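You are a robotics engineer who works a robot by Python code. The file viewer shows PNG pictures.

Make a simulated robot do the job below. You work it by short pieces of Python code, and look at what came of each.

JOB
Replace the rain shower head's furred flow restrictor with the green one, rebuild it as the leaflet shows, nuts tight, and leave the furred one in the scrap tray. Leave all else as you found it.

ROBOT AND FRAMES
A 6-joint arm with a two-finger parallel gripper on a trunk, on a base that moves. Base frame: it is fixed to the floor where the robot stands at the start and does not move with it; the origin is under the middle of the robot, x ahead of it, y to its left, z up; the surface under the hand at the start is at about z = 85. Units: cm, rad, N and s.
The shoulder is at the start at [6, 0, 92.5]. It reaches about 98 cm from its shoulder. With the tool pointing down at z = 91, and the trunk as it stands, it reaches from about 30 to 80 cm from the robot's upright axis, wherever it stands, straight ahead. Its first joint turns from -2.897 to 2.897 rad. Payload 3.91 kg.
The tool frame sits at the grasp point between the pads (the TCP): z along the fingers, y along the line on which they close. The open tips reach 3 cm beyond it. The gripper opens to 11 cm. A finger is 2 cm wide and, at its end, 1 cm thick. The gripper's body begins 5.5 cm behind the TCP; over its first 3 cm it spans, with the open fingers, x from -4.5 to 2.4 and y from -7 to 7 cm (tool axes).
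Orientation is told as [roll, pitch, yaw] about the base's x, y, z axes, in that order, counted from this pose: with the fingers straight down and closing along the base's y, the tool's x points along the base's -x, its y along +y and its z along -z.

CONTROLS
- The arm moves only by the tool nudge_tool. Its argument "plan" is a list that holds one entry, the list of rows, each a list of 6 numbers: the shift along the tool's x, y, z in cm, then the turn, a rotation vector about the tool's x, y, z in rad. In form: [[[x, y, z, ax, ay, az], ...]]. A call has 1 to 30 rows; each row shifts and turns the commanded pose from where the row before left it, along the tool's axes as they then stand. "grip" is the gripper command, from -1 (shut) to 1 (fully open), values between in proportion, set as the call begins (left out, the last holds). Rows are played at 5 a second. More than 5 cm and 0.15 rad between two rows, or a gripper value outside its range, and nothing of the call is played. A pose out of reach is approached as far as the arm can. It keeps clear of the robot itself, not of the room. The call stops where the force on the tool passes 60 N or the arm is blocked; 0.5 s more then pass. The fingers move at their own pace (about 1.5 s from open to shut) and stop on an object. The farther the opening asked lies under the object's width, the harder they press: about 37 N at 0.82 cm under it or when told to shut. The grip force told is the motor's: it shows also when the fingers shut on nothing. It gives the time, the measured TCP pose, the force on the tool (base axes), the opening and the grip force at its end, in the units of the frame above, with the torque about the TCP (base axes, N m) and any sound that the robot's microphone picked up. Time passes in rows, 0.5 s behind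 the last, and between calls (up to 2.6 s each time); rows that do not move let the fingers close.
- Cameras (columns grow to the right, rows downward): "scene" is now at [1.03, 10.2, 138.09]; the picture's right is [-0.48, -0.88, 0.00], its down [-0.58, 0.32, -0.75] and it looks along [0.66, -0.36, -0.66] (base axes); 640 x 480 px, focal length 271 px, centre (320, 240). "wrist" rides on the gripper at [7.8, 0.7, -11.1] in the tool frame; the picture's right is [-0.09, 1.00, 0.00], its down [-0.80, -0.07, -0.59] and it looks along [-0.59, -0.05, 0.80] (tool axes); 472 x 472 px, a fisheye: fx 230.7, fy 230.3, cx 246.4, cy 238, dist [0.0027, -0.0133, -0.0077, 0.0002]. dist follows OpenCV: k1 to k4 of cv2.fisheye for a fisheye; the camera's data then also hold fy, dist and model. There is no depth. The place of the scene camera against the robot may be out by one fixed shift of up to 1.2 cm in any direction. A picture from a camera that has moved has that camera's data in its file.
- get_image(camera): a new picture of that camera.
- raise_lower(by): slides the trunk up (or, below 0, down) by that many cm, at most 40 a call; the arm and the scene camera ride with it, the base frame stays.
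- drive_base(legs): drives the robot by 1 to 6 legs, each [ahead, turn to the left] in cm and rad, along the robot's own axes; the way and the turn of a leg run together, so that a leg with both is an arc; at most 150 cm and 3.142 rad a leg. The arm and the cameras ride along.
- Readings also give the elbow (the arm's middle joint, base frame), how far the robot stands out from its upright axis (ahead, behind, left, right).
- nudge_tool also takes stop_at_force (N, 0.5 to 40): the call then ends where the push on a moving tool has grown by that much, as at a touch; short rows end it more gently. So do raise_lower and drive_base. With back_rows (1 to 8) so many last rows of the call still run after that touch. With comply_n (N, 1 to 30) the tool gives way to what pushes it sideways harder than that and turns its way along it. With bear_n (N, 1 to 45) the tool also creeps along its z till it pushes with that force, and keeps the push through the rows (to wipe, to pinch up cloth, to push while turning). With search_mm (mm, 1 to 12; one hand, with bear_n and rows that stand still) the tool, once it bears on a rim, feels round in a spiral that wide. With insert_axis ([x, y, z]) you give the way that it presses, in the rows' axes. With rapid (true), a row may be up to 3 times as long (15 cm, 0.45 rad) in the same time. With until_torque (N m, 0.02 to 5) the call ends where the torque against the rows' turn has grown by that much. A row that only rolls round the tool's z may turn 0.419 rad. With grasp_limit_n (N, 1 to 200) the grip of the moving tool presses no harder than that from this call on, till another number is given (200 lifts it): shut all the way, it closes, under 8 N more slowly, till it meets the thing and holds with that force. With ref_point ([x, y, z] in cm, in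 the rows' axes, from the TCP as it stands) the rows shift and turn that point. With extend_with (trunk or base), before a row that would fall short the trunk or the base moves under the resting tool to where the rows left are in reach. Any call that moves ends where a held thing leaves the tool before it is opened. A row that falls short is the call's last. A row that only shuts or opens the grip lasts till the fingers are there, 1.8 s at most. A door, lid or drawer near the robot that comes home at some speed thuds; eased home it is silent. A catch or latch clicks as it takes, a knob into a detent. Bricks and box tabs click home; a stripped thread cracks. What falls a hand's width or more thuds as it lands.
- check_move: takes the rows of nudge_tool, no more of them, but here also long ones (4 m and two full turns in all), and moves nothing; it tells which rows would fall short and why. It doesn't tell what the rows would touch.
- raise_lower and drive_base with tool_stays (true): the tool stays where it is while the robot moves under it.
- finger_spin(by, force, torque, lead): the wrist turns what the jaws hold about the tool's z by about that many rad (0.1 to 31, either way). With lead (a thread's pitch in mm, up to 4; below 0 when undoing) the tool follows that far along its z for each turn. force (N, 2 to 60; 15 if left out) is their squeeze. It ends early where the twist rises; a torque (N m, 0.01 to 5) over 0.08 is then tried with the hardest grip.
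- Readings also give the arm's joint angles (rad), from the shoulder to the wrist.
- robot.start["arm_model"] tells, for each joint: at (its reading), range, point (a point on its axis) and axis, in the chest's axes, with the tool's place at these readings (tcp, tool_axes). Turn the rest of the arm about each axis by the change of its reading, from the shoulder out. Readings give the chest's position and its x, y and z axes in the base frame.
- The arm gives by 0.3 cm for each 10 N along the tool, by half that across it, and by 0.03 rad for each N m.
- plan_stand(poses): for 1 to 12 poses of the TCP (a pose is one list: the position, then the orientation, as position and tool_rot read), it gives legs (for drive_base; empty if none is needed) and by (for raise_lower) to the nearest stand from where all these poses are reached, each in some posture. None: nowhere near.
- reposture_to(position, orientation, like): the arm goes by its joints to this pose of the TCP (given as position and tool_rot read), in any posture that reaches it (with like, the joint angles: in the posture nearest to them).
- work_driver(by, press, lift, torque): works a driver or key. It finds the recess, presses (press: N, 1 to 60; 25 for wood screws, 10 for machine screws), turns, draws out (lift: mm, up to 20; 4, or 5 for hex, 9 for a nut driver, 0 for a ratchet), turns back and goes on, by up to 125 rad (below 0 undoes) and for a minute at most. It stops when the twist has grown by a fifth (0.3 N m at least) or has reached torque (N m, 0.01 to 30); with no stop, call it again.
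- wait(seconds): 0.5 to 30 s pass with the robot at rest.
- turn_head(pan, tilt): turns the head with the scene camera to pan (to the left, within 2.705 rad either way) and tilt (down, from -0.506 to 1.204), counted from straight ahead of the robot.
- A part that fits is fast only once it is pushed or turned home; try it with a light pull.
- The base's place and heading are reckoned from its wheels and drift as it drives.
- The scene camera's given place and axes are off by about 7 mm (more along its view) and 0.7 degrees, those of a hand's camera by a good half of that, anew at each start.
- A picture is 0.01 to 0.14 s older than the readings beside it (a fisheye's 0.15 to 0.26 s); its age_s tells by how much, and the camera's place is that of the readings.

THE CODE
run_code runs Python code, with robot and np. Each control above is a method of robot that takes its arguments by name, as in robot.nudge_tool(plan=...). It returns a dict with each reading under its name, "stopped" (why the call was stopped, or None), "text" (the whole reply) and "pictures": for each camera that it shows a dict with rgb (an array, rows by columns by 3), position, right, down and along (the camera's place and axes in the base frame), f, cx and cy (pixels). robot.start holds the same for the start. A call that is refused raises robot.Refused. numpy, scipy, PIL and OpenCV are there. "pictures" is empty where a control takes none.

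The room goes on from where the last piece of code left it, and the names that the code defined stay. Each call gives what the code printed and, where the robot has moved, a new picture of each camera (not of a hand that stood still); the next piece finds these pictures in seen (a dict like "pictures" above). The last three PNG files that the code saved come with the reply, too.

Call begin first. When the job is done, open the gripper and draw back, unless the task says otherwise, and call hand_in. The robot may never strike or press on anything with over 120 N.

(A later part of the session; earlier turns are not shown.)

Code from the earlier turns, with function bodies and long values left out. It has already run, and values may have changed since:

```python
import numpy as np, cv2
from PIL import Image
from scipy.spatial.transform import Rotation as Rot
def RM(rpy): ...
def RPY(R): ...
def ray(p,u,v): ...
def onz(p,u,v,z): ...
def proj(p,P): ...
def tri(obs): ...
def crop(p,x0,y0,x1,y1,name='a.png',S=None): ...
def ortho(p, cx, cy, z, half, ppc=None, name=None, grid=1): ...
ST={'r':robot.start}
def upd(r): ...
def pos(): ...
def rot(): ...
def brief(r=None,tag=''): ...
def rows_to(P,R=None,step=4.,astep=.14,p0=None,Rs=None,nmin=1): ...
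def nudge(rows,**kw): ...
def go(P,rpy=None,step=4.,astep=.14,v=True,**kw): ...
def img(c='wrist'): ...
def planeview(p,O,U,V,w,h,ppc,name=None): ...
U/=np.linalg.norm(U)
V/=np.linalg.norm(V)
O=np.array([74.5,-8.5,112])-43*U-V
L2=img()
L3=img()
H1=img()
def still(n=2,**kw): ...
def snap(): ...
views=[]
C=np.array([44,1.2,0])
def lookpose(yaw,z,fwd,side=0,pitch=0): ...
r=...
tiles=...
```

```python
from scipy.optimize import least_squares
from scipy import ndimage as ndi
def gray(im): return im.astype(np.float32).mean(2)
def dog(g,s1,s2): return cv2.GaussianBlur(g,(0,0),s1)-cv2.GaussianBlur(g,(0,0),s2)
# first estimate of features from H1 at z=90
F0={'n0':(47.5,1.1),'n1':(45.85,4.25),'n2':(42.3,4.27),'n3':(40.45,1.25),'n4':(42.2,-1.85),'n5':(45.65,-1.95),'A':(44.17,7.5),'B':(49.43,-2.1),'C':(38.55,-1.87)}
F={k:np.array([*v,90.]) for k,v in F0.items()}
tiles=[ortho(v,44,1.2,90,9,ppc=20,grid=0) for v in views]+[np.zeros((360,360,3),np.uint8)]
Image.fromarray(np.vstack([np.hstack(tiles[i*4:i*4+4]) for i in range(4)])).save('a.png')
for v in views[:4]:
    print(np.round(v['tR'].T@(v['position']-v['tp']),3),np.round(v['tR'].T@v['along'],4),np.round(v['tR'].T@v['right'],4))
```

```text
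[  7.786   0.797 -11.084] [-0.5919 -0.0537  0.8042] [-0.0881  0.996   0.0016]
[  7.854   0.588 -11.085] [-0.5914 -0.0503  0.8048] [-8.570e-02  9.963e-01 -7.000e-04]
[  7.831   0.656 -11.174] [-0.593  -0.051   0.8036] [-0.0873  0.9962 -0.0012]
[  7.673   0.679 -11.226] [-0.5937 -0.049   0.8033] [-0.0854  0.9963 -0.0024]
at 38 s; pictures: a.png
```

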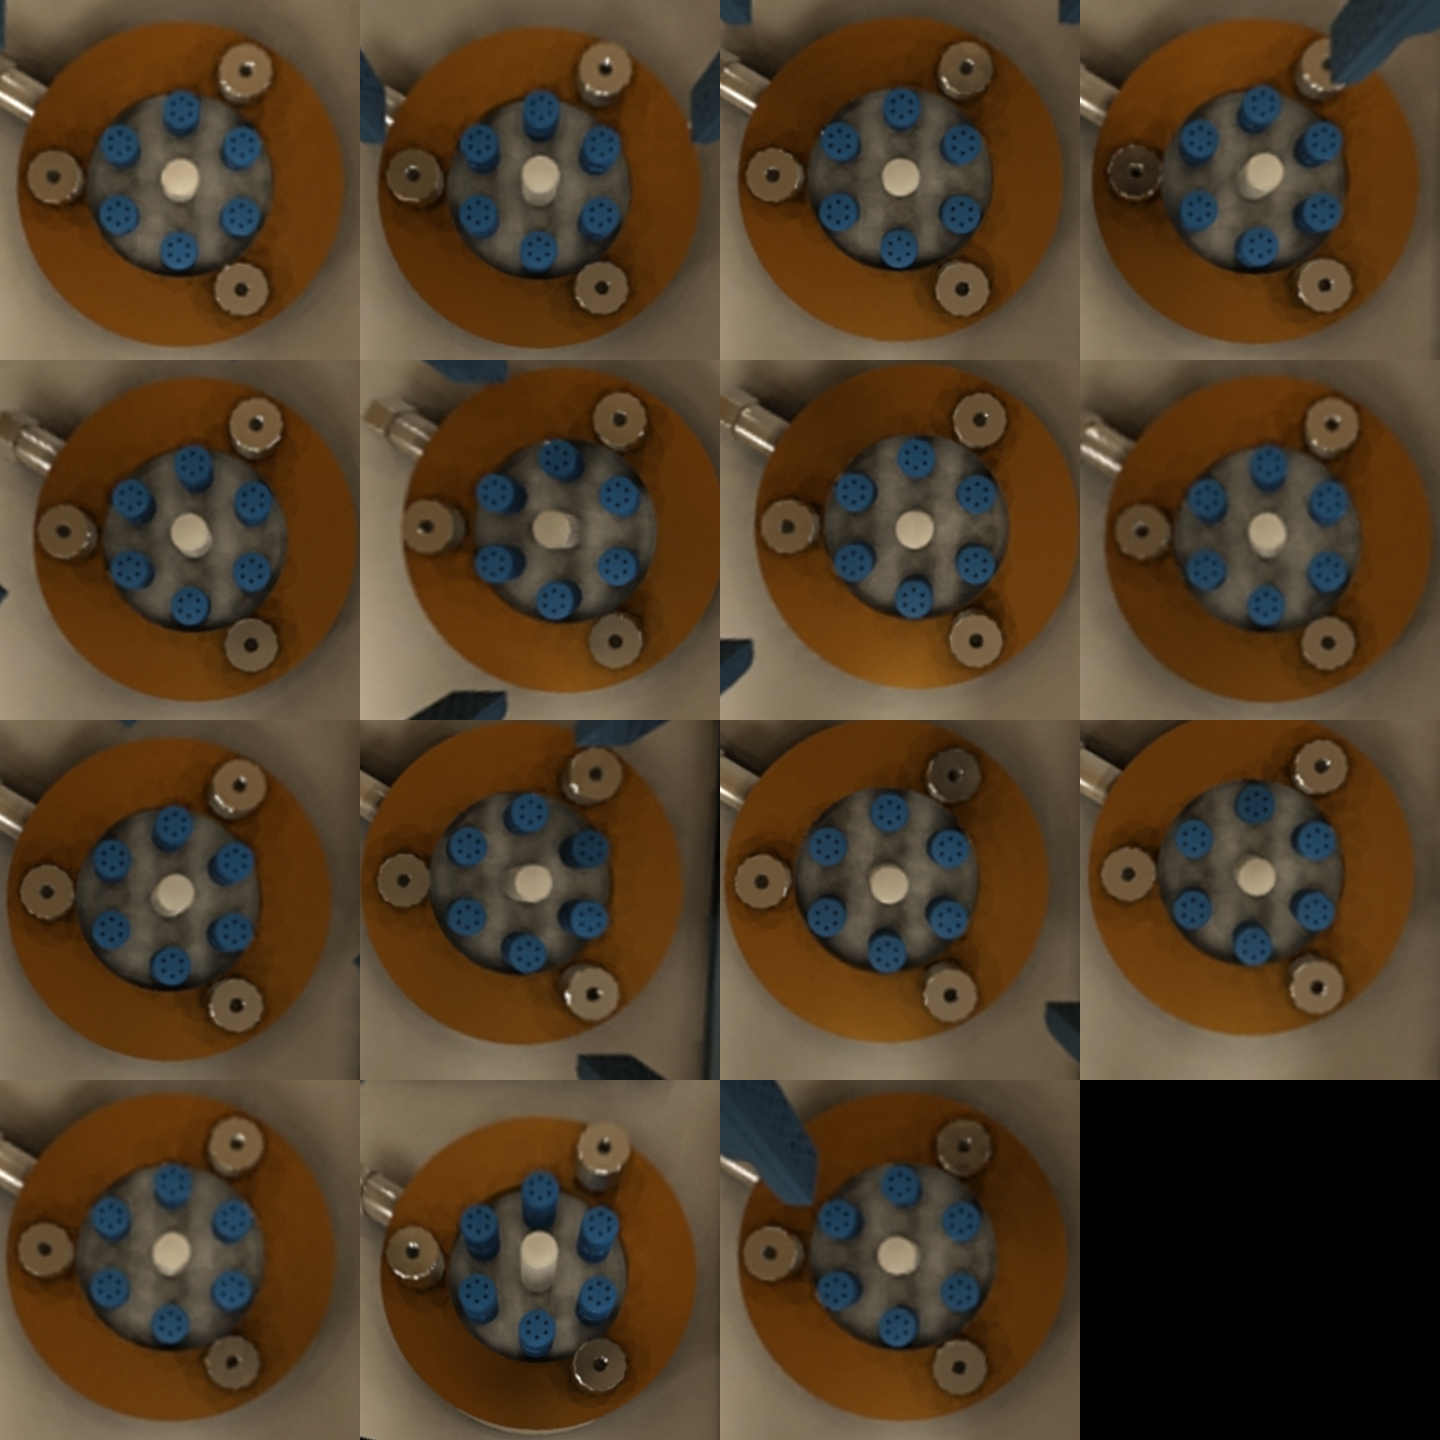

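```python
PPC=40
def patch(p,X,half): return ortho(p,X[0],X[1],X[2],half,ppc=PPC,grid=0)
def hexT(rad=0.5,half=0.8,ph=0):
    n=int(2*half*PPC); a=(np.arange(n)+.5)/PPC-half; T=np.zeros((n,n),np.float32)
    for k in range(6):
        x,y=rad*np.cos(ph+k*np.pi/3),rad*np.sin(ph+k*np.pi/3)
        T-=np.exp(-((a[:,None]-x)**2+(a[None,:]-y)**2)/(2*.09**2))
    return dog(T,.5,8)
def diskT(rad=.3,half=.7):
    n=int(2*half*PPC); a=(np.arange(n)+.5)/PPC-half
    return cv2.GaussianBlur(-(np.hypot(a[:,None],a[None,:])<rad).astype(np.float32),(0,0),2)
def match(p,X,T,srch,ch=None,hp=True):
    half=T.shape[0]/PPC/2+srch
    im=patch(p,X,half); g=gray(im) if ch is None else im[...,ch].astype(np.float32)
    if hp: g=dog(g,1,8)
    R=cv2.matchTemplate(g,T.astype(np.float32),cv2.TM_CCOEFF_NORMED)
    i,j=np.unravel_index(R.argmax(),R.shape); sc_=R[i,j]
    di=dj=0
    if 0<i<R.shape[0]-1 and 0<j<R.shape[1]-1:
        di=(R[i-1,j]-R[i+1,j])/(2*(R[i-1,j]-2*R[i,j]+R[i+1,j])); dj=(R[i,j-1]-R[i,j+1])/(2*(R[i,j-1]-2*R[i,j]+R[i,j+1]))
    else: sc_=0
    Y=np.array([X[0]+half-(i+di+T.shape[0]/2)/PPC,X[1]+half-(j+dj+T.shape[1]/2)/PPC,X[2]])
    return Y,sc_
obs=[]
for vi,v in enumerate(views):
    o=[]
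    ds=[]
    for k,X in F.items():
        if k[0]=='n':
            Y,q=match(v,X,hexT(),1.2,ch=2); 
            if q>.55: ds.append(Y-X); obs.append((vi,k,proj(v,Y)))
            o.append(round(float(q),2))
    d=np.median(ds,0)
    for k,X in F.items():
        if k[0]!='n':
            Y,q=match(v,X+d,diskT(),.5,hp=False)
            if q>.75: obs.append((vi,k,proj(v,Y)))
            o.append(round(float(q),2))
    print(vi,d.round(2),o)
keys=list(F)
def camR(p): return np.array([p['right'],p['down'],p['along']]).T
def fixcam(p,x):
    q=dict(p); Rc=camR(p); 
    U_,_,V_=np.linalg.svd(Rc); Rc=U_@V_
    q['position']=np.array(p['position'])+Rc@x[:3]; Rn=Rc@Rot.from_rotvec(x[3:6]).as_matrix()
    q['right'],q['down'],q['along']=Rn.T
    if len(x)>6: q['f']=p['f']*(1+x[6]); q['fy']=p['fy']*(1+x[6])
    return q
Rtc=Rot.from_matrix(np.mean([v['tR'].T@camR(v) for v in views],0)).as_matrix(); ptc=np.mean([v['tR'].T@(v['position']-v['tp']) for v in views],0)
def fromtcp(p):
    q=dict(p); q['position']=p['tp']+p['tR']@ptc; q['right'],q['down'],q['along']=(p['tR']@Rtc).T; return q
for mode in ('cam','tcp'):
  for nc in (6,7):
    vv=views if mode=='cam' else [fromtcp(v) for v in views]
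    def res(x):
        cs=[fixcam(v,x[:nc]) for v in vv]; P=x[nc:].reshape(-1,3)
        return np.concatenate([proj(cs[vi],P[keys.index(k)])-uv for vi,k,uv in obs])
    so=least_squares(res,np.r_[np.zeros(nc),np.concatenate([F[k] for k in keys])],loss='soft_l1',f_scale=.5)
    print(mode,nc,'rms',np.sqrt(np.mean(so.fun**2)).round(3),so.x[:nc].round(4)); 
    if nc==6: print(so.x[nc:].reshape(-1,3).round(2))
    if mode=='cam' and nc==6: SOL=so
print(ptc)
```

```text
0 [0.03 0.01 0.  ] [0.78, 0.81, 0.84, 0.79, 0.81, 0.8, 0.96, 0.83, 0.97]
1 [0.07 0.02 0.  ] [0.74, 0.82, 0.87, 0.86, 0.85, 0.8, 0.76, 0.78, 0.96]
2 [ 0.11 -0.01  0.  ] [0.87, 0.86, 0.84, 0.77, 0.84, 0.87, 0.95, 0.82, 0.94]
3 [ 0.25 -0.06  0.  ] [0.79, 0.81, 0.87, 0.86, 0.81, 0.8, 0.49, 0.46, 0.96]
4 [ 0.27 -0.52  0.  ] [0.8, 0.77, 0.83, 0.79, 0.85, 0.83, 0.96, 0.87, 0.92]
5 [ 0.52 -0.75  0.  ] [0.77, 0.78, 0.76, 0.76, 0.85, 0.89, 0.9, 0.94, 0.94]
6 [ 0.55 -0.73  0.  ] [0.88, 0.84, 0.82, 0.75, 0.83, 0.87, 0.96, 0.89, 0.94]
7 [ 0.31 -0.35  0.  ] [0.77, 0.71, 0.74, 0.79, 0.76, 0.77, 0.93, 0.91, 0.96]
8 [0.25 0.34 0.  ] [0.8, 0.86, 0.87, 0.8, 0.84, 0.8, 0.97, 0.87, 0.93]
9 [0.84 0.54 0.  ] [0.85, 0.85, 0.83, 0.79, 0.75, 0.79, 0.98, 0.96, 0.93]
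10 [0.82 0.59 0.  ] [0.86, 0.87, 0.82, 0.76, 0.81, 0.84, 0.94, 0.79, 0.95]
11 [1.17 0.28 0.  ] [0.0, 0.0, 0.77, 0.0, 0.0, 0.0, 0.96, 0.85, 0.95]
12 [0.37 0.45 0.  ] [0.77, 0.76, 0.81, 0.75, 0.76, 0.75, 0.96, 0.79, 0.95]
13 [0.13 0.09 0.  ] [0.76, 0.77, 0.88, 0.89, 0.87, 0.78, 0.68, 0.93, 0.67]
14 [0.2 0.1 0. ] [0.85, 0.8, 0.8, 0.74, 0.81, 0.84, 0.97, 0.78, 0.97]
cam 6 rms 0.676 [-0.0413  0.6762  0.356   0.0052 -0.0018  0.0017]
[[48.25  1.02 90.15]
 [46.55  4.11 90.18]
 [43.02  4.17 90.24]
 [41.2   1.16 90.25]
 [42.9  -1.93 90.23]
 [46.42 -2.01 90.17]
 [44.83  7.37 90.26]
 [50.07 -2.14 90.28]
 [39.24 -1.92 90.47]]
cam 7 rms 0.67 [-0.0426  0.5341  0.6695 -0.0021 -0.0019  0.0018 -0.0162]
tcp 6 rms 0.517 [-0.3461  0.0514  0.3917 -0.0172  0.0119  0.0065]
[[48.23  1.04 90.01]
 [46.52  4.11 90.02]
 [42.99  4.17 90.  ]
 [41.19  1.15 89.97]
 [42.9  -1.92 89.97]
 [46.41 -1.98 89.98]
 [44.8   7.35 90.14]
 [50.04 -2.09 90.16]
 [39.24 -1.91 90.18]]
tcp 7 rms 0.514 [-0.3409  0.195   0.0743 -0.0097  0.0113  0.0069  0.0165]
[  7.77780646   0.70231354 -11.17023455]
at 38 s; pictures: none, as the robot has not moved
```

```python
nv=len(views)
def mk(p,P,R):
    q=dict(p); q['position']=P; q['right'],q['down'],q['along']=R.T; return q
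def orth(R):
    U_,_,V_=np.linalg.svd(R); return U_@V_
def res2(x,full=False):
    he=x[:6]; P=x[6:6+27].reshape(-1,3); D=x[33:].reshape(nv,6)
    out=[];cs=[];e1=[];e2=[]
    for v,d in zip(views,D):
        tp=v['tp']+d[:3]; tR=Rot.from_rotvec(d[3:]).as_matrix()@v['tR']
        cp=tp+tR@ptc; cR=tR@Rtc
        e1.append(d); e2.append(np.r_[cp-v['position'],Rot.from_matrix(cR@orth(camR(v)).T).as_rotvec()])
        cs.append(mk(v,cp+cR@he[:3],cR@Rot.from_rotvec(he[3:]).as_matrix()))
    ri=np.concatenate([proj(cs[vi],P[keys.index(k)])-uv for vi,k,uv in obs])
    if full: return ri,np.array(e1),np.array(e2)
    W=np.array([1/.06]*3+[1/.003]*3)
    return np.r_[ri/.15,(np.array(e1)*W).ravel(),(np.array(e2)*W).ravel()*.7,he[:3]/.4,he[3:]/.008]
so=least_squares(res2,np.r_[np.zeros(6),np.concatenate([F[k] for k in keys]),np.zeros(6*nv)],loss='soft_l1',f_scale=2)
ri,e1,e2=res2(so.x,True)
print(np.sqrt(np.mean(ri**2)),np.median(abs(ri)),so.x[:6].round(4)); print(so.x[6:33].reshape(-1,3).round(2))
print(e1.std(0).round(4),e2.std(0).round(4)); print(np.c_[e1[:,:3],e2[:,:3]].round(2))
cov=np.linalg.inv(so.jac.T@so.jac); print(np.sqrt(np.diag(cov))[:9].round(4))
go([46,1.2,99],[0,0,0])
for i in range(6):
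    r=nudge([[2,0,0,0,0,0],[-2,0,0,0,0,0],[0]*6]); p=img()
    ds=[match(p,F[k],hexT(),1.2,ch=2)[0] for k in keys[:6]]
    print(r['position'],r['tool_rot'],p['position'],np.round(np.mean([proj(p,d) for d in ds],0),2),r['joint angles'])
```

```text
0.09499107872993096 0.0488713822701925 [-0.1601  0.1922  0.5537 -0.0086  0.003   0.005 ]
[[48.2   1.02 90.02]
 [46.51  4.08 90.02]
 [43.02  4.15 90.03]
 [41.21  1.17 90.04]
 [42.9  -1.89 90.04]
 [46.39 -1.97 90.02]
 [44.82  7.3  90.18]
 [49.98 -2.09 90.2 ]
 [39.27 -1.87 90.27]]
[0.0522 0.0472 0.0484 0.0009 0.0011 0.0014] [0.0537 0.0619 0.0456 0.001  0.0014 0.0014]
[[ 0.03  0.06 -0.04  0.02 -0.03  0.04]
 [-0.01 -0.07 -0.03  0.05  0.03  0.05]
 [-0.05 -0.01  0.    0.01  0.04  0.  ]
 [ 0.04  0.01  0.01 -0.06  0.01 -0.04]
 [ 0.11  0.01  0.03 -0.06  0.05 -0.  ]
 [ 0.01 -0.03 -0.06  0.09  0.15 -0.08]
 [-0.07 -0.04 -0.03  0.01 -0.02 -0.  ]
 [ 0.03  0.11  0.06 -0.08 -0.13  0.1 ]
 [ 0.01  0.02  0.09  0.1   0.04 -0.  ]
 [ 0.03 -0.01  0.01 -0.   -0.06 -0.02]
 [-0.12  0.04 -0.02 -0.04 -0.06  0.06]
 [ 0.02 -0.04  0.04 -0.02  0.01 -0.06]
 [-0.01  0.04  0.03 -0.02 -0.01 -0.01]
 [ 0.04 -0.05 -0.11 -0.06 -0.05 -0.03]
 [-0.01 -0.01  0.02 -0.07  0.01 -0.02]]
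[0.046  0.0804 0.1047 0.0019 0.0031 0.0036 0.026  0.0252 0.1191]
 p [46.01, 1.31, 99.02] rot [0.0, 0.002, -0.005] F [1.0, -0.2, 0.5] T [0.01, -0.03, 0.01] w 11.02 ff 0.1 stop None {}
[45.89, 1.21, 98.98] [0.0, 0.004, -0.005] [ 38.08   1.79 110.18] [245.4  157.46] [-0.028, 0.033, 0.0, 1.993, 0.0, 1.119, 0.033]
[45.92, 1.21, 98.97] [0.0, 0.002, -0.005] [ 38.11   1.78 110.17] [245.27 157.85] [-0.028, 0.035, 0.0, 1.991, 0.0, 1.119, 0.033]
[45.99, 1.15, 98.94] [0.0, 0.004, -0.005] [ 38.01   1.95 110.11] [244.48 159.42] [-0.03, 0.033, 0.0, 1.995, 0.0, 1.117, 0.035]
[45.86, 1.08, 99.02] [0.0, 0.002, -0.005] [ 38.24   1.91 110.23] [244.84 157.42] [-0.028, 0.035, 0.0, 1.991, 0.0, 1.119, 0.033]
[45.9, 1.07, 98.98] [0.0, 0.004, -0.005] [ 38.28   1.9  110.19] [244.83 158.03] [-0.028, 0.035, 0.0, 1.991, 0.0, 1.119, 0.033]
[45.99, 1.23, 98.99] [0.0, 0.004, -0.005] [ 38.23   1.99 110.18] [244.14 158.31] [-0.03, 0.035, 0.0, 1.993, 0.0, 1.117, 0.035]
at 45 s; pictures: scene, wrist
```

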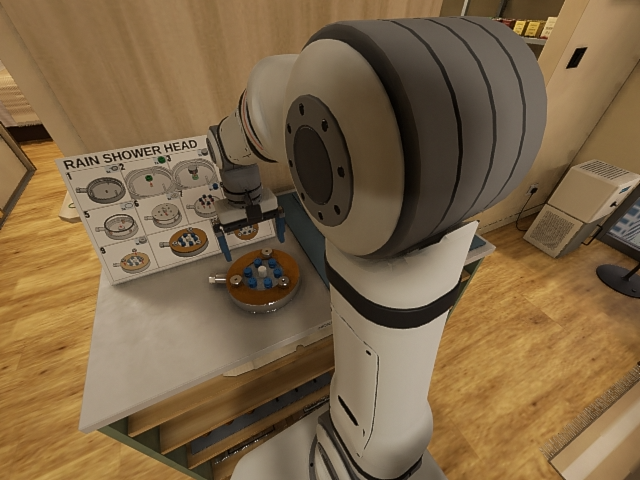

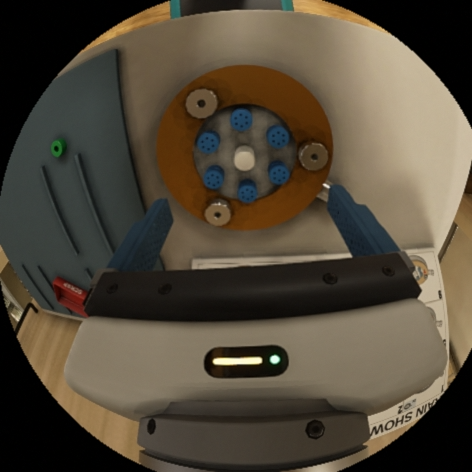

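```python
HE=so.x[:6].copy(); FP={k:so.x[6:33].reshape(-1,3)[i].copy() for i,k in enumerate(keys)}
pcam=ptc+Rtc@HE[:3]; Rcam=Rtc@Rot.from_rotvec(HE[3:]).as_matrix()
def camat(p,tp,tR):
    q=mk(p,tp+tR@pcam,tR@Rcam); q['tp']=tp; q['tR']=tR; return q
D=so.x[33:].reshape(nv,6)
CV=[camat(v,v['tp']+d[:3],Rot.from_rotvec(d[3:]).as_matrix()@v['tR']) for v,d in zip(views,D)]
def samp(p,P):
    uv=proj(p,P); im=p['rgb'].astype(np.float32)
    return np.stack([ndi.map_coordinates(im[...,c],[uv[...,1],uv[...,0]],order=1,mode='nearest') for c in range(3)],-1)
def edges(p,c,r,fn,sr=.5,n=72,sign=1,thr=0,angs=None):
    # radial edge search; fn(rgb)->scalar; sign=+1: value falls going outward
    an=np.linspace(0,2*np.pi,n,endpoint=False) if angs is None else angs; rr=np.arange(r-sr,r+sr,.02)
    P=np.array(c)+np.stack([np.cos(an)[:,None]*rr,np.sin(an)[:,None]*rr,0*an[:,None]*rr],-1)
    g=fn(samp(p,P)); d=-ndi.gaussian_filter1d(g,2,axis=1,order=1)
    d=abs(d) if sign==0 else sign*d
    j=d.argmax(1); ok=(d.max(1)>thr)&(j>1)&(j<len(rr)-2)
    return proj(p,P[np.arange(len(an)),j][ok])
def fitcirc(cams,uvs,c,r,fixz=False,fixr=False):
    Ds=[np.array([ray(p,*u) for u in uv]) for p,uv in zip(cams,uvs)]
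    def f(x):
        o=[]
        z=c[2] if fixz else x[2]; rr=r if fixr else x[3]
        for p,d in zip(cams,Ds):
            if len(d)==0: continue
            Q=p['position']+d*((z-p['position'][2])/d[:,2])[:,None]
            o.append(np.hypot(Q[:,0]-x[0],Q[:,1]-x[1])-rr)
        return np.concatenate(o)
    s_=least_squares(f,[*c,r],loss='cauchy',f_scale=.03)
    return s_.x,np.median(abs(s_.fun)),len(s_.fun)
def circ(cams,c,r,fn,sr=.5,it=3,sign=1,thr=0,fixz=False,fixr=False,v=True,**kw):
    c=np.array(c,float)
    for i in range(it):
        x,e,n=fitcirc(cams,[edges(p,c,r,fn,sr,sign=sign,thr=thr,**kw) for p in cams],c,r,fixz,fixr); c,r=x[:3],x[3]; sr=max(sr*.6,.15)
    if v: print(x.round(3),'err',round(e,3),n)
    return x
orange=lambda a:(a[...,0]-a[...,2])/(a.sum(-1)+20)*100
lum=lambda a:a.mean(-1)
HC=np.mean([FP[k] for k in keys[:6]],0); print('centre',HC, 'nuts',np.mean([FP[k] for k in 'ABC'],0),[np.hypot(*(FP[k]-HC)[:2]).round(3) for k in 'ABC'],[np.degrees(np.arctan2(*(FP[k]-HC)[1::-1])).round(2) for k in 'ABC'])
circ(CV,[*HC[:2],88.8],8.3,orange)
circ(CV,[*HC[:2],88.8],4.6,orange,sign=-1)
circ(CV,[*HC[:2],90.5],.9,lum,sr=.3)
for k in 'ABC': circ(CV,FP[k],1.3,orange,sr=.3,sign=-1)
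crop(views[13],120,0,380,230,'b.png')
go([40,1.2,95],[0,-0.9,0],v=False) if False else None
```

```text
centre [44.70421799  1.09401326 90.02894477] nuts [44.69016073  1.11292426 90.21558675] [np.float64(6.208), np.float64(6.162), np.float64(6.188)] [np.float64(88.93), np.float64(-31.14), np.float64(-151.38)]
[44.713  1.082 88.757  8.458] err 0.02 1077
[44.762  1.076 88.559  4.833] err 0.054 1080
[44.696  1.092 90.581  0.889] err 0.011 1080
[44.839  7.292 90.158  1.362] err 0.03 1038
[49.984 -2.097 90.205  1.362] err 0.03 1028
[39.285 -1.886 90.218  1.335] err 0.027 1069
at 45 s; pictures: b.png
```

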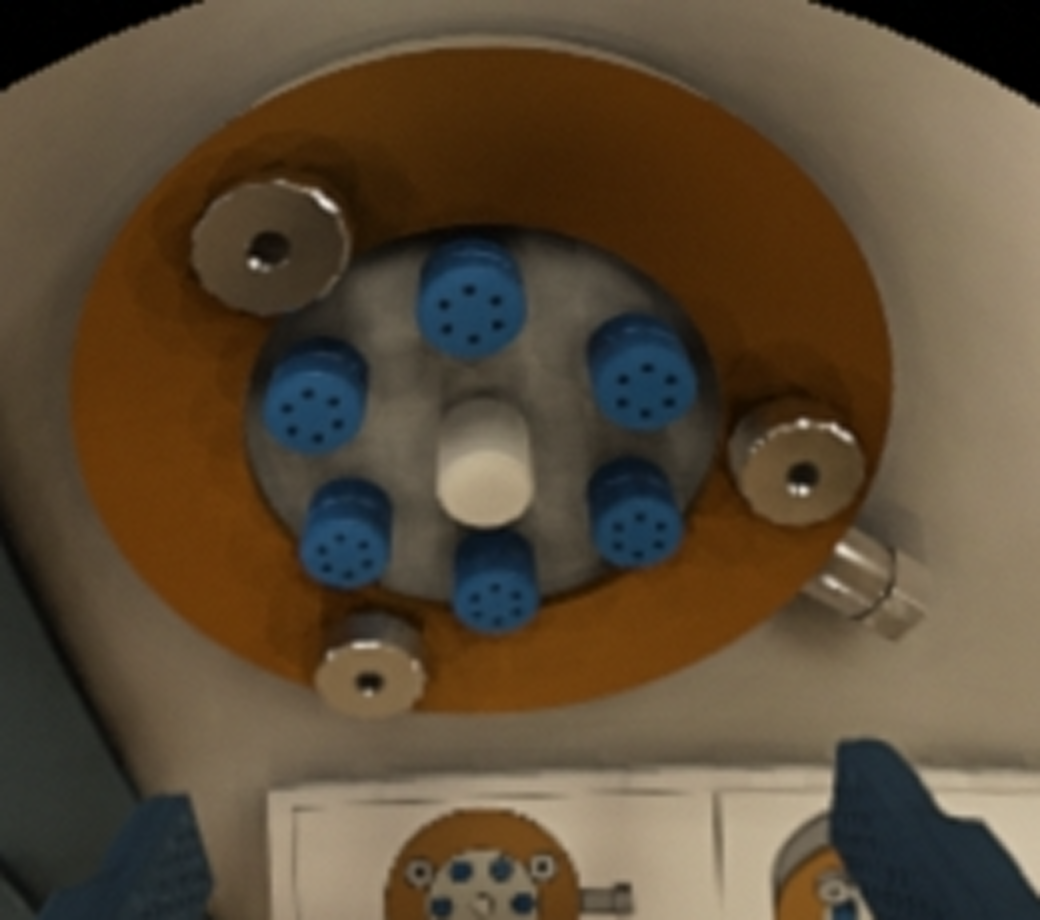

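```python
go([38,-30,100],[0,0,0])
FI={}
for g in (0,-0.4,-0.5,-1):
    r=still(6,grip=g); r=still(2); print(g,r['width'],r['finger_force']); FI[g]=img()
Image.fromarray(np.vstack([np.hstack([cv2.resize(FI[g]['rgb'][150:290,160:340],None,fx=4,fy=4,interpolation=cv2.INTER_CUBIC) for g in gs]) for gs in ((0,-0.4),(-0.5,-1))])).save('a.png')
T0=camat(FI[-1],np.zeros(3),np.eye(3))
for P in ([0,0,3],[1,0,3],[-1,0,3],[1,1,3],[1,-1,3],[0,0,0]): print(P,proj(T0,P).round(1))
```

```text
p [37.99, -30.19, 99.98] rot [-0.002, -0.002, 0.004] F [-0.6, 0.9, -0.5] T [-0.03, 0.03, -0.02] w 11.02 ff 0.0 stop None {}
0 5.52 0.0
-0.4 3.34 0.0
-0.5 2.71 0.1
-1 0.01 26.6
[0, 0, 3] [247.6 201.6]
[1, 0, 3] [246.3 188.3]
[-1, 0, 3] [248.8 214.1]
[1, 1, 3] [261.5 187. ]
[1, -1, 3] [231.1 189.6]
[0, 0, 0] [248.1 226.3]
at 57 s; pictures: scene, wrist, a.png
```

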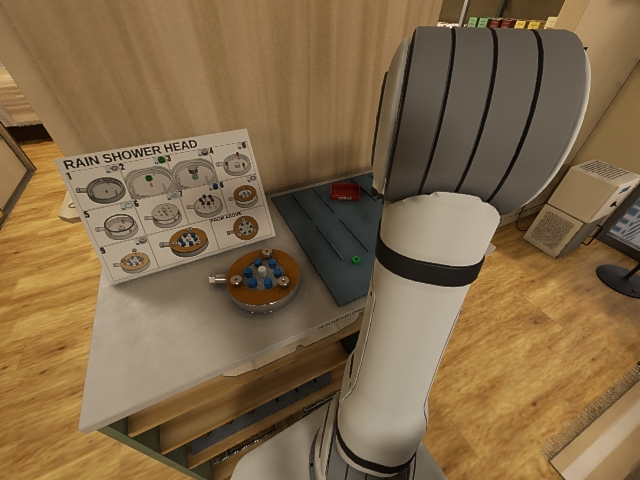

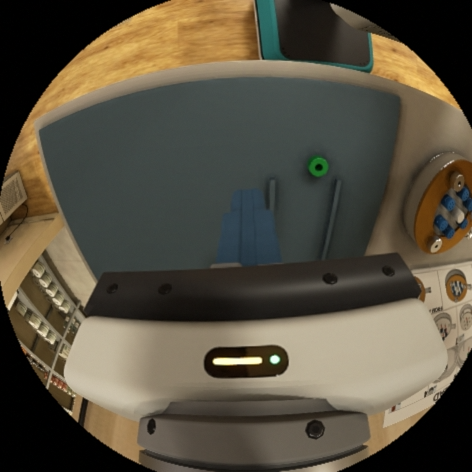

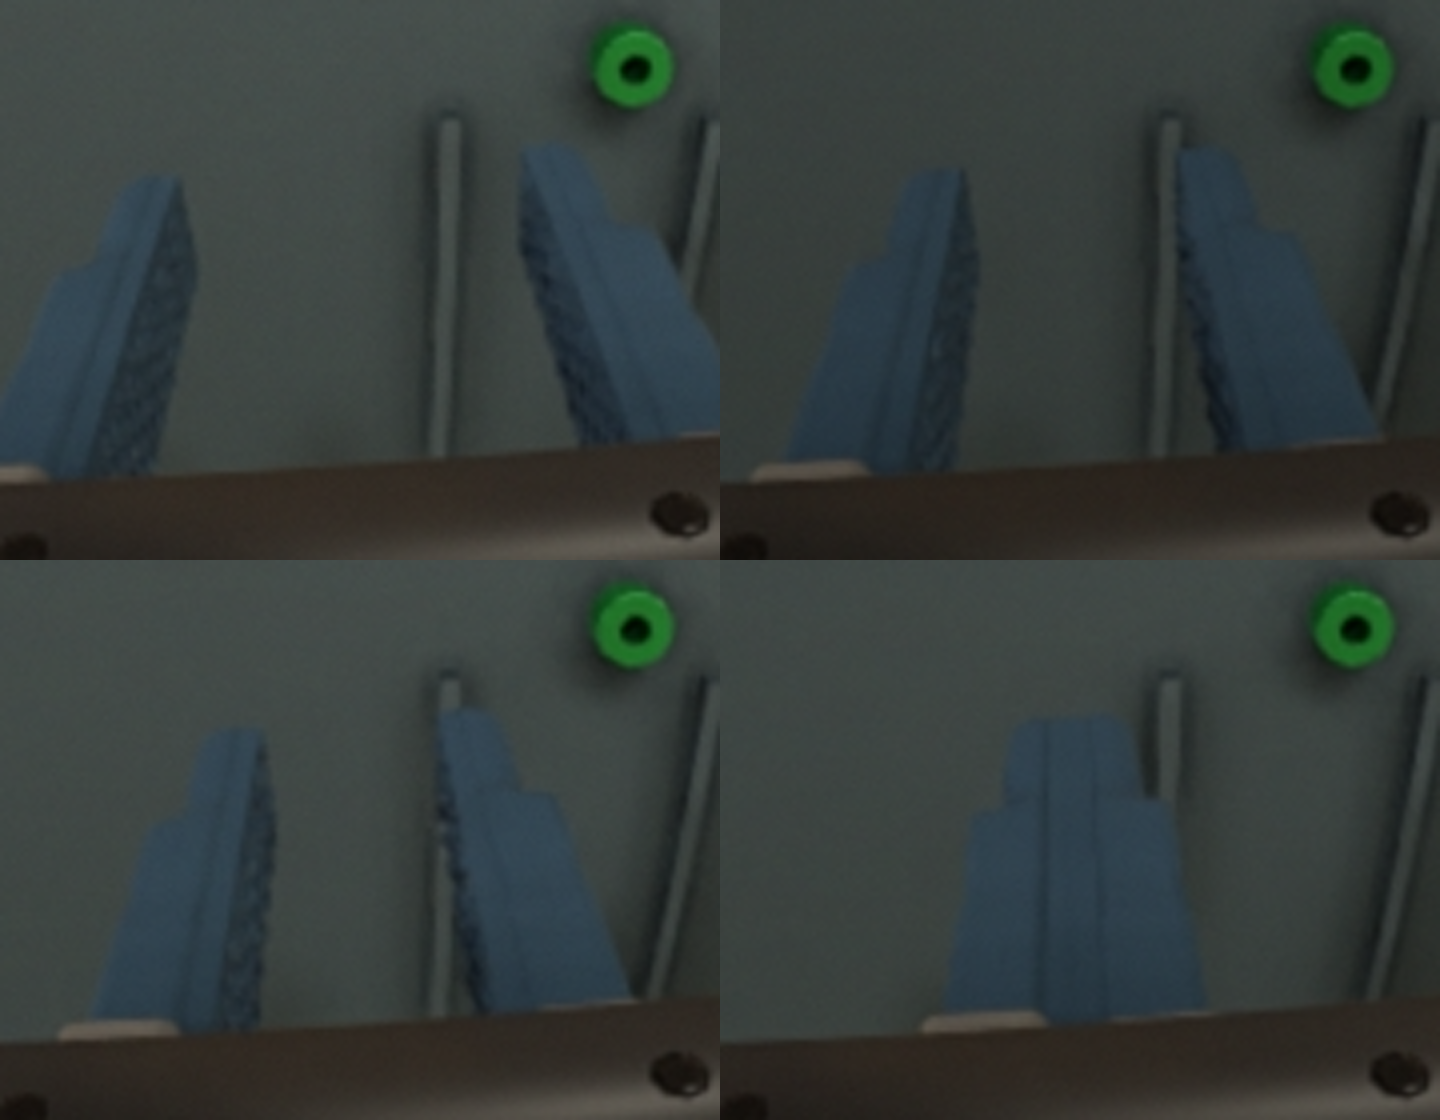

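```python
CM={'P':pos(),'R':rot()}
def meas(p=None):
    # pose from the reading, averaged with the camera's data when given
    P,R=pos(),rot()
    if p is not None:
        R2=orth(camR(p))@Rtc.T; P2=np.array(p['position'])-R2@ptc
        P=.55*P+.45*P2; R=Rot.from_rotvec(.45*Rot.from_matrix(R2@R.T).as_rotvec()).as_matrix()@R
    return P,R
def blend(k=.4,p=None):
    P,R=meas(p); CM['P']=CM['P']+k*(P-CM['P'])
    CM['R']=Rot.from_rotvec(k*Rot.from_matrix(R@CM['R'].T).as_rotvec()).as_matrix()@CM['R']
def Y(yaw): return RM([0,0,yaw])
def yawof(R=None): return RPY(CM['R'] if R is None else R)[2]
def mv(P=None,R=None,step=4.,astep=.14,k=.35,v=True,hold=0,**kw):
    P=CM['P'].copy() if P is None else np.array(P,float)
    R=CM['R'] if R is None else (Y(R) if np.ndim(R)==0 else R)
    rows=rows_to(P,R,step,astep,p0=CM['P'],Rs=CM['R'])+[[0]*6]*hold
    for i in range(0,len(rows),30):
        r=nudge(rows[i:i+30],**kw)
        if r['stopped']: break
    if r['stopped']: blend(1)
    else:
        CM['P'],CM['R']=P,R
        if k: blend(k)
    if v or r['stopped']: brief(r)
    return r
def rel(d,**kw): return mv(CM['P']+np.array(d,float),**kw)
def G(w): return float(np.clip(w/5.5-1,-1,1))
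def grip(w,n=2,v=True,**kw):
    r=still(n,grip=G(w),**kw)
    if v: brief(r,'grip')
    return r
def look(k=.3):
    p=img(); 
    if k: blend(k,p)
    return camat(p,*meas(p))
def force(t=.6):
    r=upd(robot.wait(seconds=t)); return np.array(r['mean force'])
mv([42,-38,89.5],0,hold=1)
print(force())
for i in range(12):
    rel([0,0,-.15],v=False,k=0,hold=0); f=force(); print(CM['P'].round(2),pos(),f)
    if f[2]>4: break
mv([42,-38,98],0)
```

```text
 p [42.14, -38.14, 89.66] rot [-0.001, -0.001, 0.002] F [0.5, -0.1, 0.1] T [-0.01, 0.02, 0.07] w 0.01 ff 26.6 stop None {}
[-0.18 -0.38  0.1 ]
[ 42.05 -38.05  89.41] [ 42.15 -37.98  89.66] [ 0.1  -0.09 -0.19]
[ 42.05 -38.05  89.26] [ 42.09 -37.97  89.4 ] [-0.3  -0.11 -0.04]
[ 42.05 -38.05  89.11] [ 42.2  -37.94  89.26] [ 0.15 -0.23  0.19]
[ 42.05 -38.05  88.96] [ 42.01 -37.95  89.06] [0.1  0.08 0.23]
[ 42.05 -38.05  88.81] [ 42.21 -38.08  89.01] [-0.09 -0.21 -0.13]
[ 42.05 -38.05  88.66] [ 42.02 -37.98  88.76] [0.25 0.42 0.43]
[ 42.05 -38.05  88.51] [ 42.02 -37.98  88.76] [-0.01  0.72  5.09]
 p [42.03, -37.98, 98.18] rot [-0.002, -0.001, 0.002] F [-0.4, 0.4, 0.3] T [0.02, -0.01, -0.02] w 0.01 ff 26.3 stop None {}
at 67 s; pictures: scene, wrist
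```

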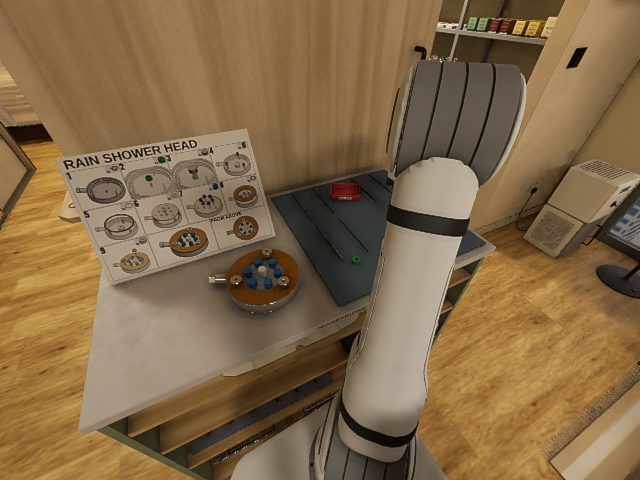

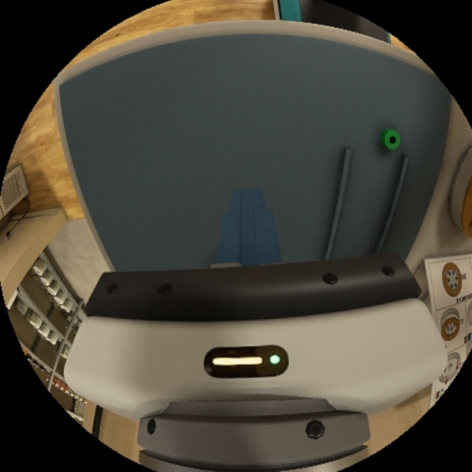

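```python
ZMAT=88.78
def touch(dz=.1,n=12,F=3,v=True):
    f0=force()
    for i in range(n):
        rel([0,0,-dz],v=False,k=0); f=force()-f0*0
        if v: print(CM['P'].round(2),pos(),f,ST['r']['torque'])
        if f[2]>F: return True
    return False
mv([44.83,7.3,98],0,hold=1)
mv([44.83,7.3,93.7],0,hold=1)
touch()
mv([44.83,7.3,96],0,hold=1)
```

```text
p [45.11, 7.36, 98.13] rot [-0.002, 0.002, 0.0] F [-0.3, 0.2, 0.9] T [-0.02, 0.03, 0.0] w 0.01 ff 26.9 stop None {}
 p [44.82, 7.34, 93.77] rot [0.0, 0.003, 0.0] F [-0.2, 0.0, 0.3] T [0.01, -0.02, 0.0] w 0.01 ff 26.3 stop None {}
[44.83  7.31 93.62] [44.82  7.31 93.71] [-0.19  0.01 -0.02] [0.01, 0.0, -0.04]
[44.83  7.31 93.52] [44.95  7.33 93.49] [ 0.18 -0.08 -0.1 ] [-0.01, -0.02, -0.02]
[44.83  7.31 93.42] [44.89  7.24 93.45] [ 0.31 -0.29  0.24] [0.0, 0.02, 0.01]
[44.83  7.31 93.32] [45.03  7.4  93.44] [0.06 0.04 1.02] [-0.05, -0.02, -0.03]
[44.83  7.31 93.22] [45.03  7.4  93.44] [-0.32 -0.06  3.38] [-0.01, -0.06, 0.03]
 p [45.02, 7.25, 96.03] rot [0.0, 0.002, 0.0] F [-0.3, -0.3, -0.4] T [-0.01, -0.01, 0.0] w 0.01 ff 26.4 stop None {}
at 77 s; pictures: scene, wrist
```

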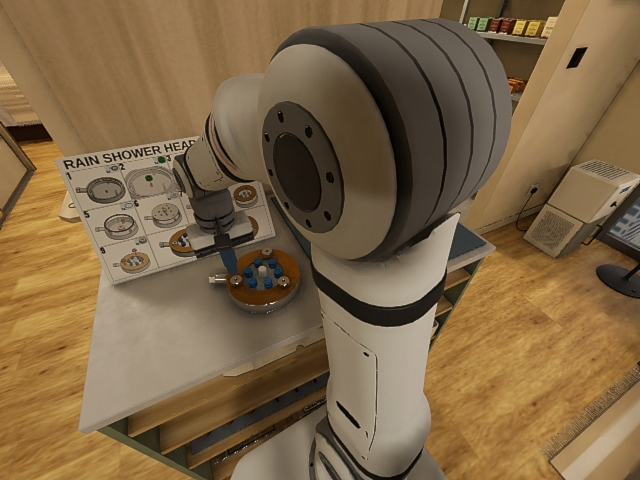

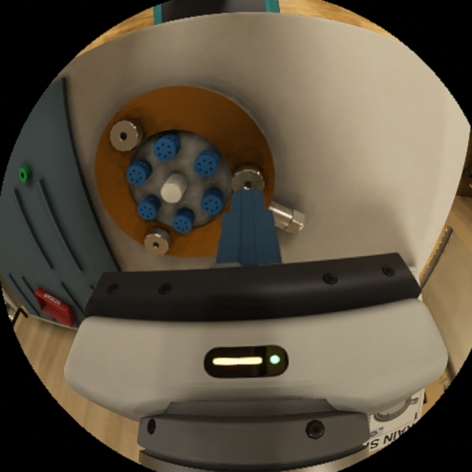

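```python
TIP=3.18
def locate(p,feats=None,v=True,srch=.6):
    # pose of the TCP in the head's frame (FP) from the nozzle patterns
    ob=[]
    for k in feats or keys[:6]:
        X=FP[k]
        Yy,q=match(p,X,hexT(),srch,ch=2) if k[0]=='n' else match(p,X,diskT(),.4,hp=False)
        if q>(.6 if k[0]=='n' else .85): ob.append((X,proj(p,Yy)))
    X=np.array([o[0] for o in ob]); uv=np.array([o[1] for o in ob])
    def cam(x): return camat(p,p['tp']+x[:3],Rot.from_rotvec(x[3:]).as_matrix()@p['tR'])
    s_=least_squares(lambda x:np.r_[(proj(cam(x),X)-uv).ravel()/.1,x[:3]/[.3,.3,.08],x[3:]/[.002,.002,.006]],np.zeros(6),loss='soft_l1',f_scale=2)
    if v: print('loc',len(ob),'d',s_.x.round(3),'res',np.abs(s_.fun[:-6]*.1).max().round(2),'tp',cam(s_.x)['tp'].round(2))
    return cam(s_.x)
def centre(xy,z,yaw,it=3,tol=.04):
    mv([*xy,z],yaw,hold=1,v=False)
    for i in range(it):
        q=locate(look(0)); e=np.array(xy)-q['tp'][:2]
        if np.abs(e).max()<tol: break
        rel([*e,0],k=0,v=False,hold=1)
    return q
ANG={k:np.arctan2(*(FP[k]-HC)[1::-1]) for k in 'ABC'}
NUT={'A':np.array([44.82,7.30]),'B':np.array([49.99,-2.09]),'C':np.array([39.27,-1.87])}
grip(3.7,4)
y0=ANG['A']-np.pi-.15
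q=centre(NUT['A'],94.2,y0)
rel([0,0,92.3-CM['P'][2]],k=0,step=.7,hold=1)
q=locate(look(0)); print(force())
crop(q,150,60,350,260,'a.png')
```

```text
grip p [44.99, 7.25, 96.03] rot [0.0, 0.002, 0.0] F [0.3, 0.8, -0.2] T [-0.02, 0.02, 0.0] w 3.7 ff 0.1 stop None {'mean force': [0.12, -0.19, -0.24]}
loc 1 d [ 0.141 -0.166  0.005 -0.    -0.     0.   ] res 0.0 tp [45.01  7.19 94.19]
loc 1 d [ 0.372 -0.008 -0.005  0.    -0.     0.   ] res 0.0 tp [44.86  7.43 94.27]
loc 1 d [ 0.122  0.211 -0.012  0.    -0.     0.   ] res 0.0 tp [44.67  7.44 94.26]
 p [44.77, 7.22, 92.29] rot [-0.004, 0.003, -1.74] F [0.3, 0.0, 0.1] T [0.01, 0.0, 0.04] w 3.7 ff 0.0 stop None {}
loc 1 d [-0.092 -0.066  0.005 -0.     0.    -0.   ] res 0.0 tp [44.69  7.15 92.32]
[-0.2   0.06 -0.03]
at 85 s; pictures: scene, wrist, a.png
```

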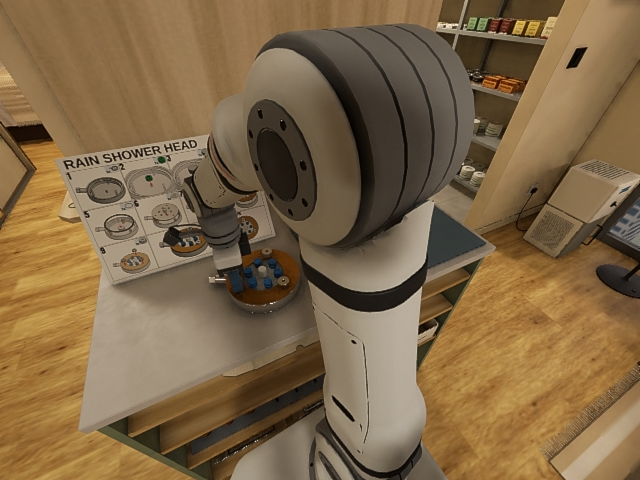

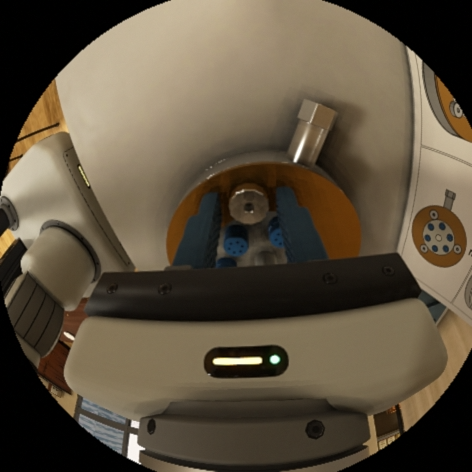

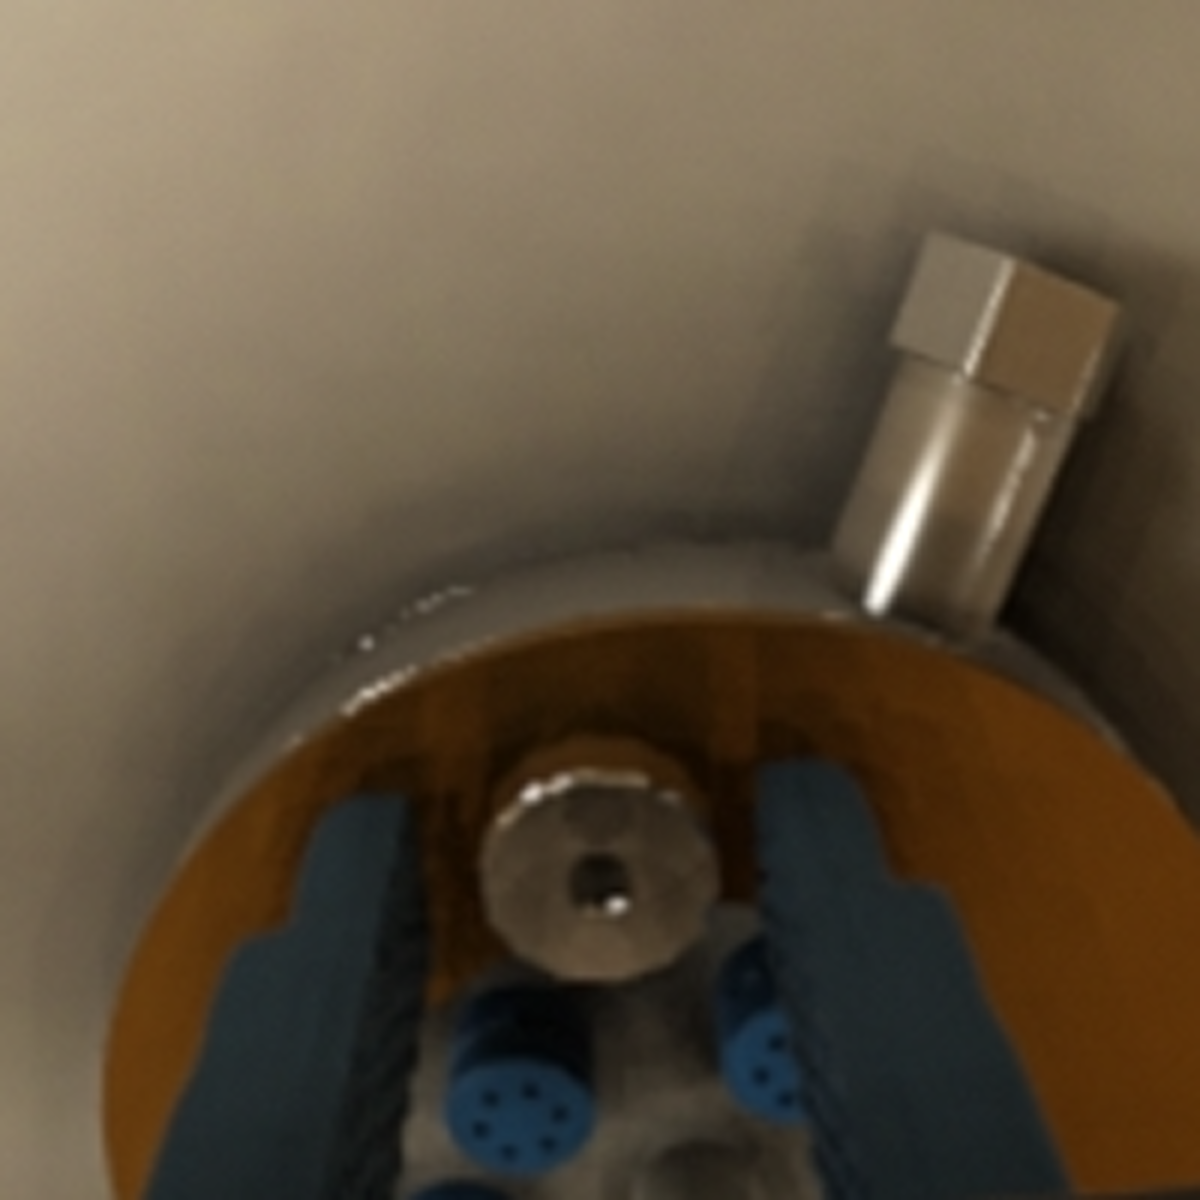

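```python
def overlay(p,circs,box,name='a.png',S=6,pts=()):
    x0,y0_,x1,y1=box
    im=cv2.resize(p['rgb'][y0_:y1,x0:x1],None,fx=S,fy=S,interpolation=cv2.INTER_CUBIC)
    an=np.linspace(0,2*np.pi,48,endpoint=False)
    for c,r in circs:
        uv=proj(p,np.array(c)+r*np.stack([np.cos(an),np.sin(an),0*an],-1))
        for u,v in uv: cv2.circle(im,(int(round((u-x0+.5)*S-.5)),int(round((v-y0_+.5)*S-.5))),1,(0,255,0),-1)
    for P in pts:
        u,v=proj(p,P); cv2.drawMarker(im,(int(round((u-x0+.5)*S-.5)),int(round((v-y0_+.5)*S-.5))),(255,0,0),0,12,1)
    if name: Image.fromarray(im).save(name)
    return im
for d in ([.06,.07,0],[.06,.07,0],[0,0,0]):
    rel(d,k=0,v=False,hold=2); q=locate(look(0)); print(CM['P'].round(2),pos(),ST['r']['tool_rot'],ST['r']['joint angles'])
overlay(q,[([*NUT['A'],90.2],1.35),([*NUT['A'],90.2],.3),([*NUT['A'],88.8],1.35),([*HC[:2],88.8],8.45)],(170,120,330,260),pts=[q['tp']-[0,0,TIP-1.08]])
```

```text
loc 1 d [ 0.072 -0.046  0.001 -0.    -0.     0.   ] res 0.0 tp [44.81  7.23 92.25]
[44.82  7.21 92.3 ] [44.69  7.29 92.2 ] [-0.004, 0.003, -1.74] [-0.182, 0.096, 0.0, 2.117, 0.005, 0.93, 1.92]
loc 1 d [ 0.067 -0.054  0.002 -0.    -0.     0.   ] res 0.0 tp [44.8   7.22 92.24]
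[44.88  7.28 92.3 ] [44.69  7.29 92.19] [-0.004, 0.003, -1.74] [-0.182, 0.094, 0.0, 2.117, 0.005, 0.93, 1.92]
loc 1 d [ 0.068 -0.054  0.002 -0.    -0.     0.   ] res 0.0 tp [44.8   7.22 92.24]
[44.88  7.28 92.3 ] [44.69  7.29 92.19] [-0.004, 0.003, -1.74] [-0.182, 0.094, 0.0, 2.117, 0.005, 0.93, 1.92]
at 87 s; pictures: scene, wrist, a.png
```

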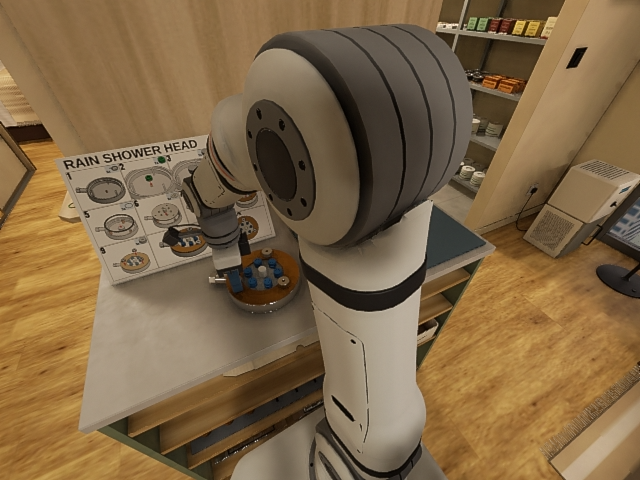

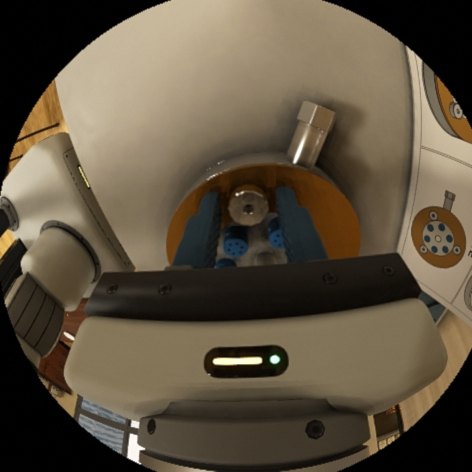

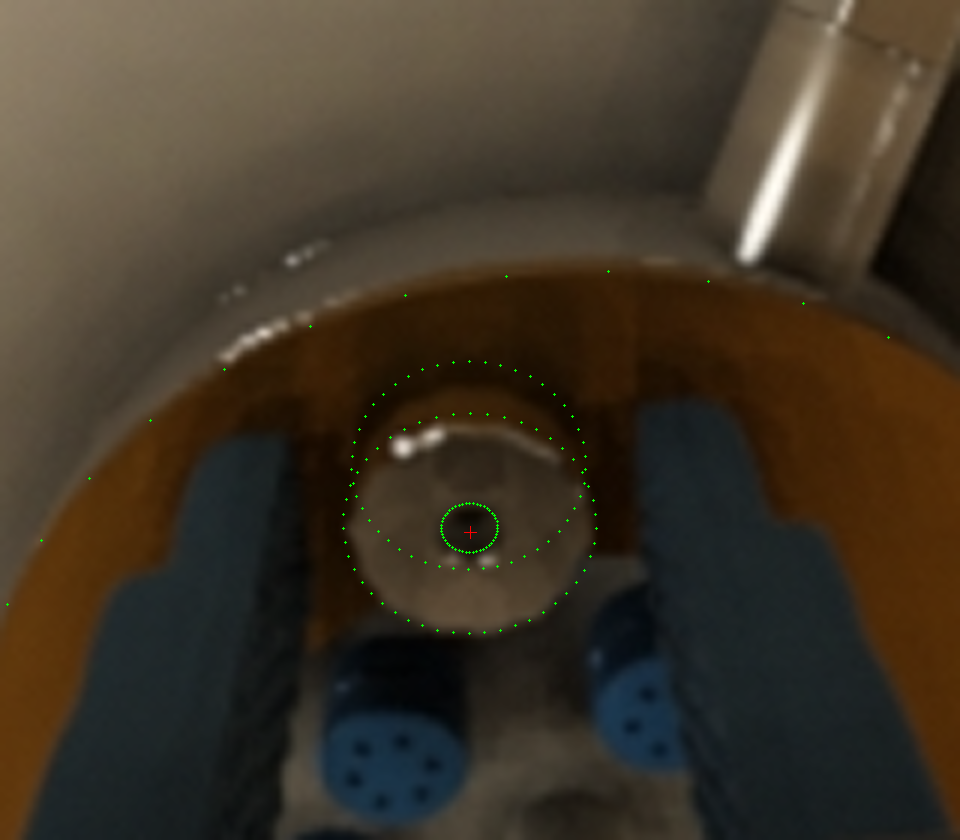

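```python
rel([-.03,0,.2],k=0,v=False)
r=grip(1.6,5); print(force())
def roll(a,dz=0,step=.419,hold=0,v=True,**kw):
    # turn about the vertical by a (base yaw, + = anticlockwise from above), rising by dz
    n=int(np.ceil(abs(a)/step-1e-9)); d=CM['R'].T@np.array([0,0,dz/n]); 
    rows=[[0,0,float(d[2]),0,0,float(-a/n)] for i in range(n)]+[[0]*6]*hold
    r=nudge(rows,**kw)
    if r['stopped']: blend(1)
    else:
        CM['P']=CM['P']+CM['R'][:,2]*d[2]*n; CM['R']=CM['R']@Rot.from_rotvec([0,0,-a]).as_matrix()
    if v or r['stopped']: brief(r)
    return r
for i in range(8):
    r=roll(.03)
q=look(0); crop(q,130,60,380,260,'a.png')
```

```text
grip p [44.81, 7.36, 92.53] rot [-0.004, 0.003, -1.74] F [-2.8, 0.6, -0.4] T [-0.02, 0.04, 0.01] w 2.31 ff 27.2 stop None {'mean force': [-1.45, 0.36, 0.04]}
[-1.97  0.6  -0.1 ]
 p [44.8, 7.37, 92.53] rot [-0.001, 0.001, -1.719] F [-0.2, 0.8, 0.8] T [0.06, 0.17, -0.08] w 2.31 ff 27.1 stop None {}
 p [44.8, 7.37, 92.53] rot [-0.001, 0.002, -1.684] F [-2.8, 1.5, 0.6] T [0.02, 0.02, -0.15] w 2.31 ff 27.0 stop None {}
 p [44.8, 7.37, 92.53] rot [0.001, 0.001, -1.659] F [-3.2, 1.6, 0.0] T [-0.02, -0.01, -0.07] w 2.31 ff 27.0 stop None {}
 p [44.8, 7.37, 92.53] rot [0.001, 0.001, -1.626] F [-3.2, 2.1, 0.4] T [0.02, -0.04, -0.08] w 2.31 ff 26.7 stop None {}
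 p [44.8, 7.37, 92.53] rot [-0.001, 0.001, -1.597] F [-0.5, 0.5, -0.3] T [0.0, 0.03, -0.09] w 2.31 ff 27.8 stop None {}
 p [44.8, 7.37, 92.53] rot [0.002, 0.003, -1.563] F [-3.7, 1.8, 0.6] T [0.0, -0.04, -0.07] w 2.31 ff 27.0 stop None {}
 p [44.79, 7.37, 92.53] rot [0.001, 0.001, -1.538] F [0.0, 0.5, 1.5] T [0.0, -0.01, -0.1] w 2.31 ff 27.1 stop None {}
 p [44.79, 7.37, 92.53] rot [0.0, 0.002, -1.502] F [-0.7, -0.2, 0.2] T [0.01, 0.0, -0.07] w 2.31 ff 27.2 stop None {}
at 94 s; pictures: scene, wrist, a.png
```

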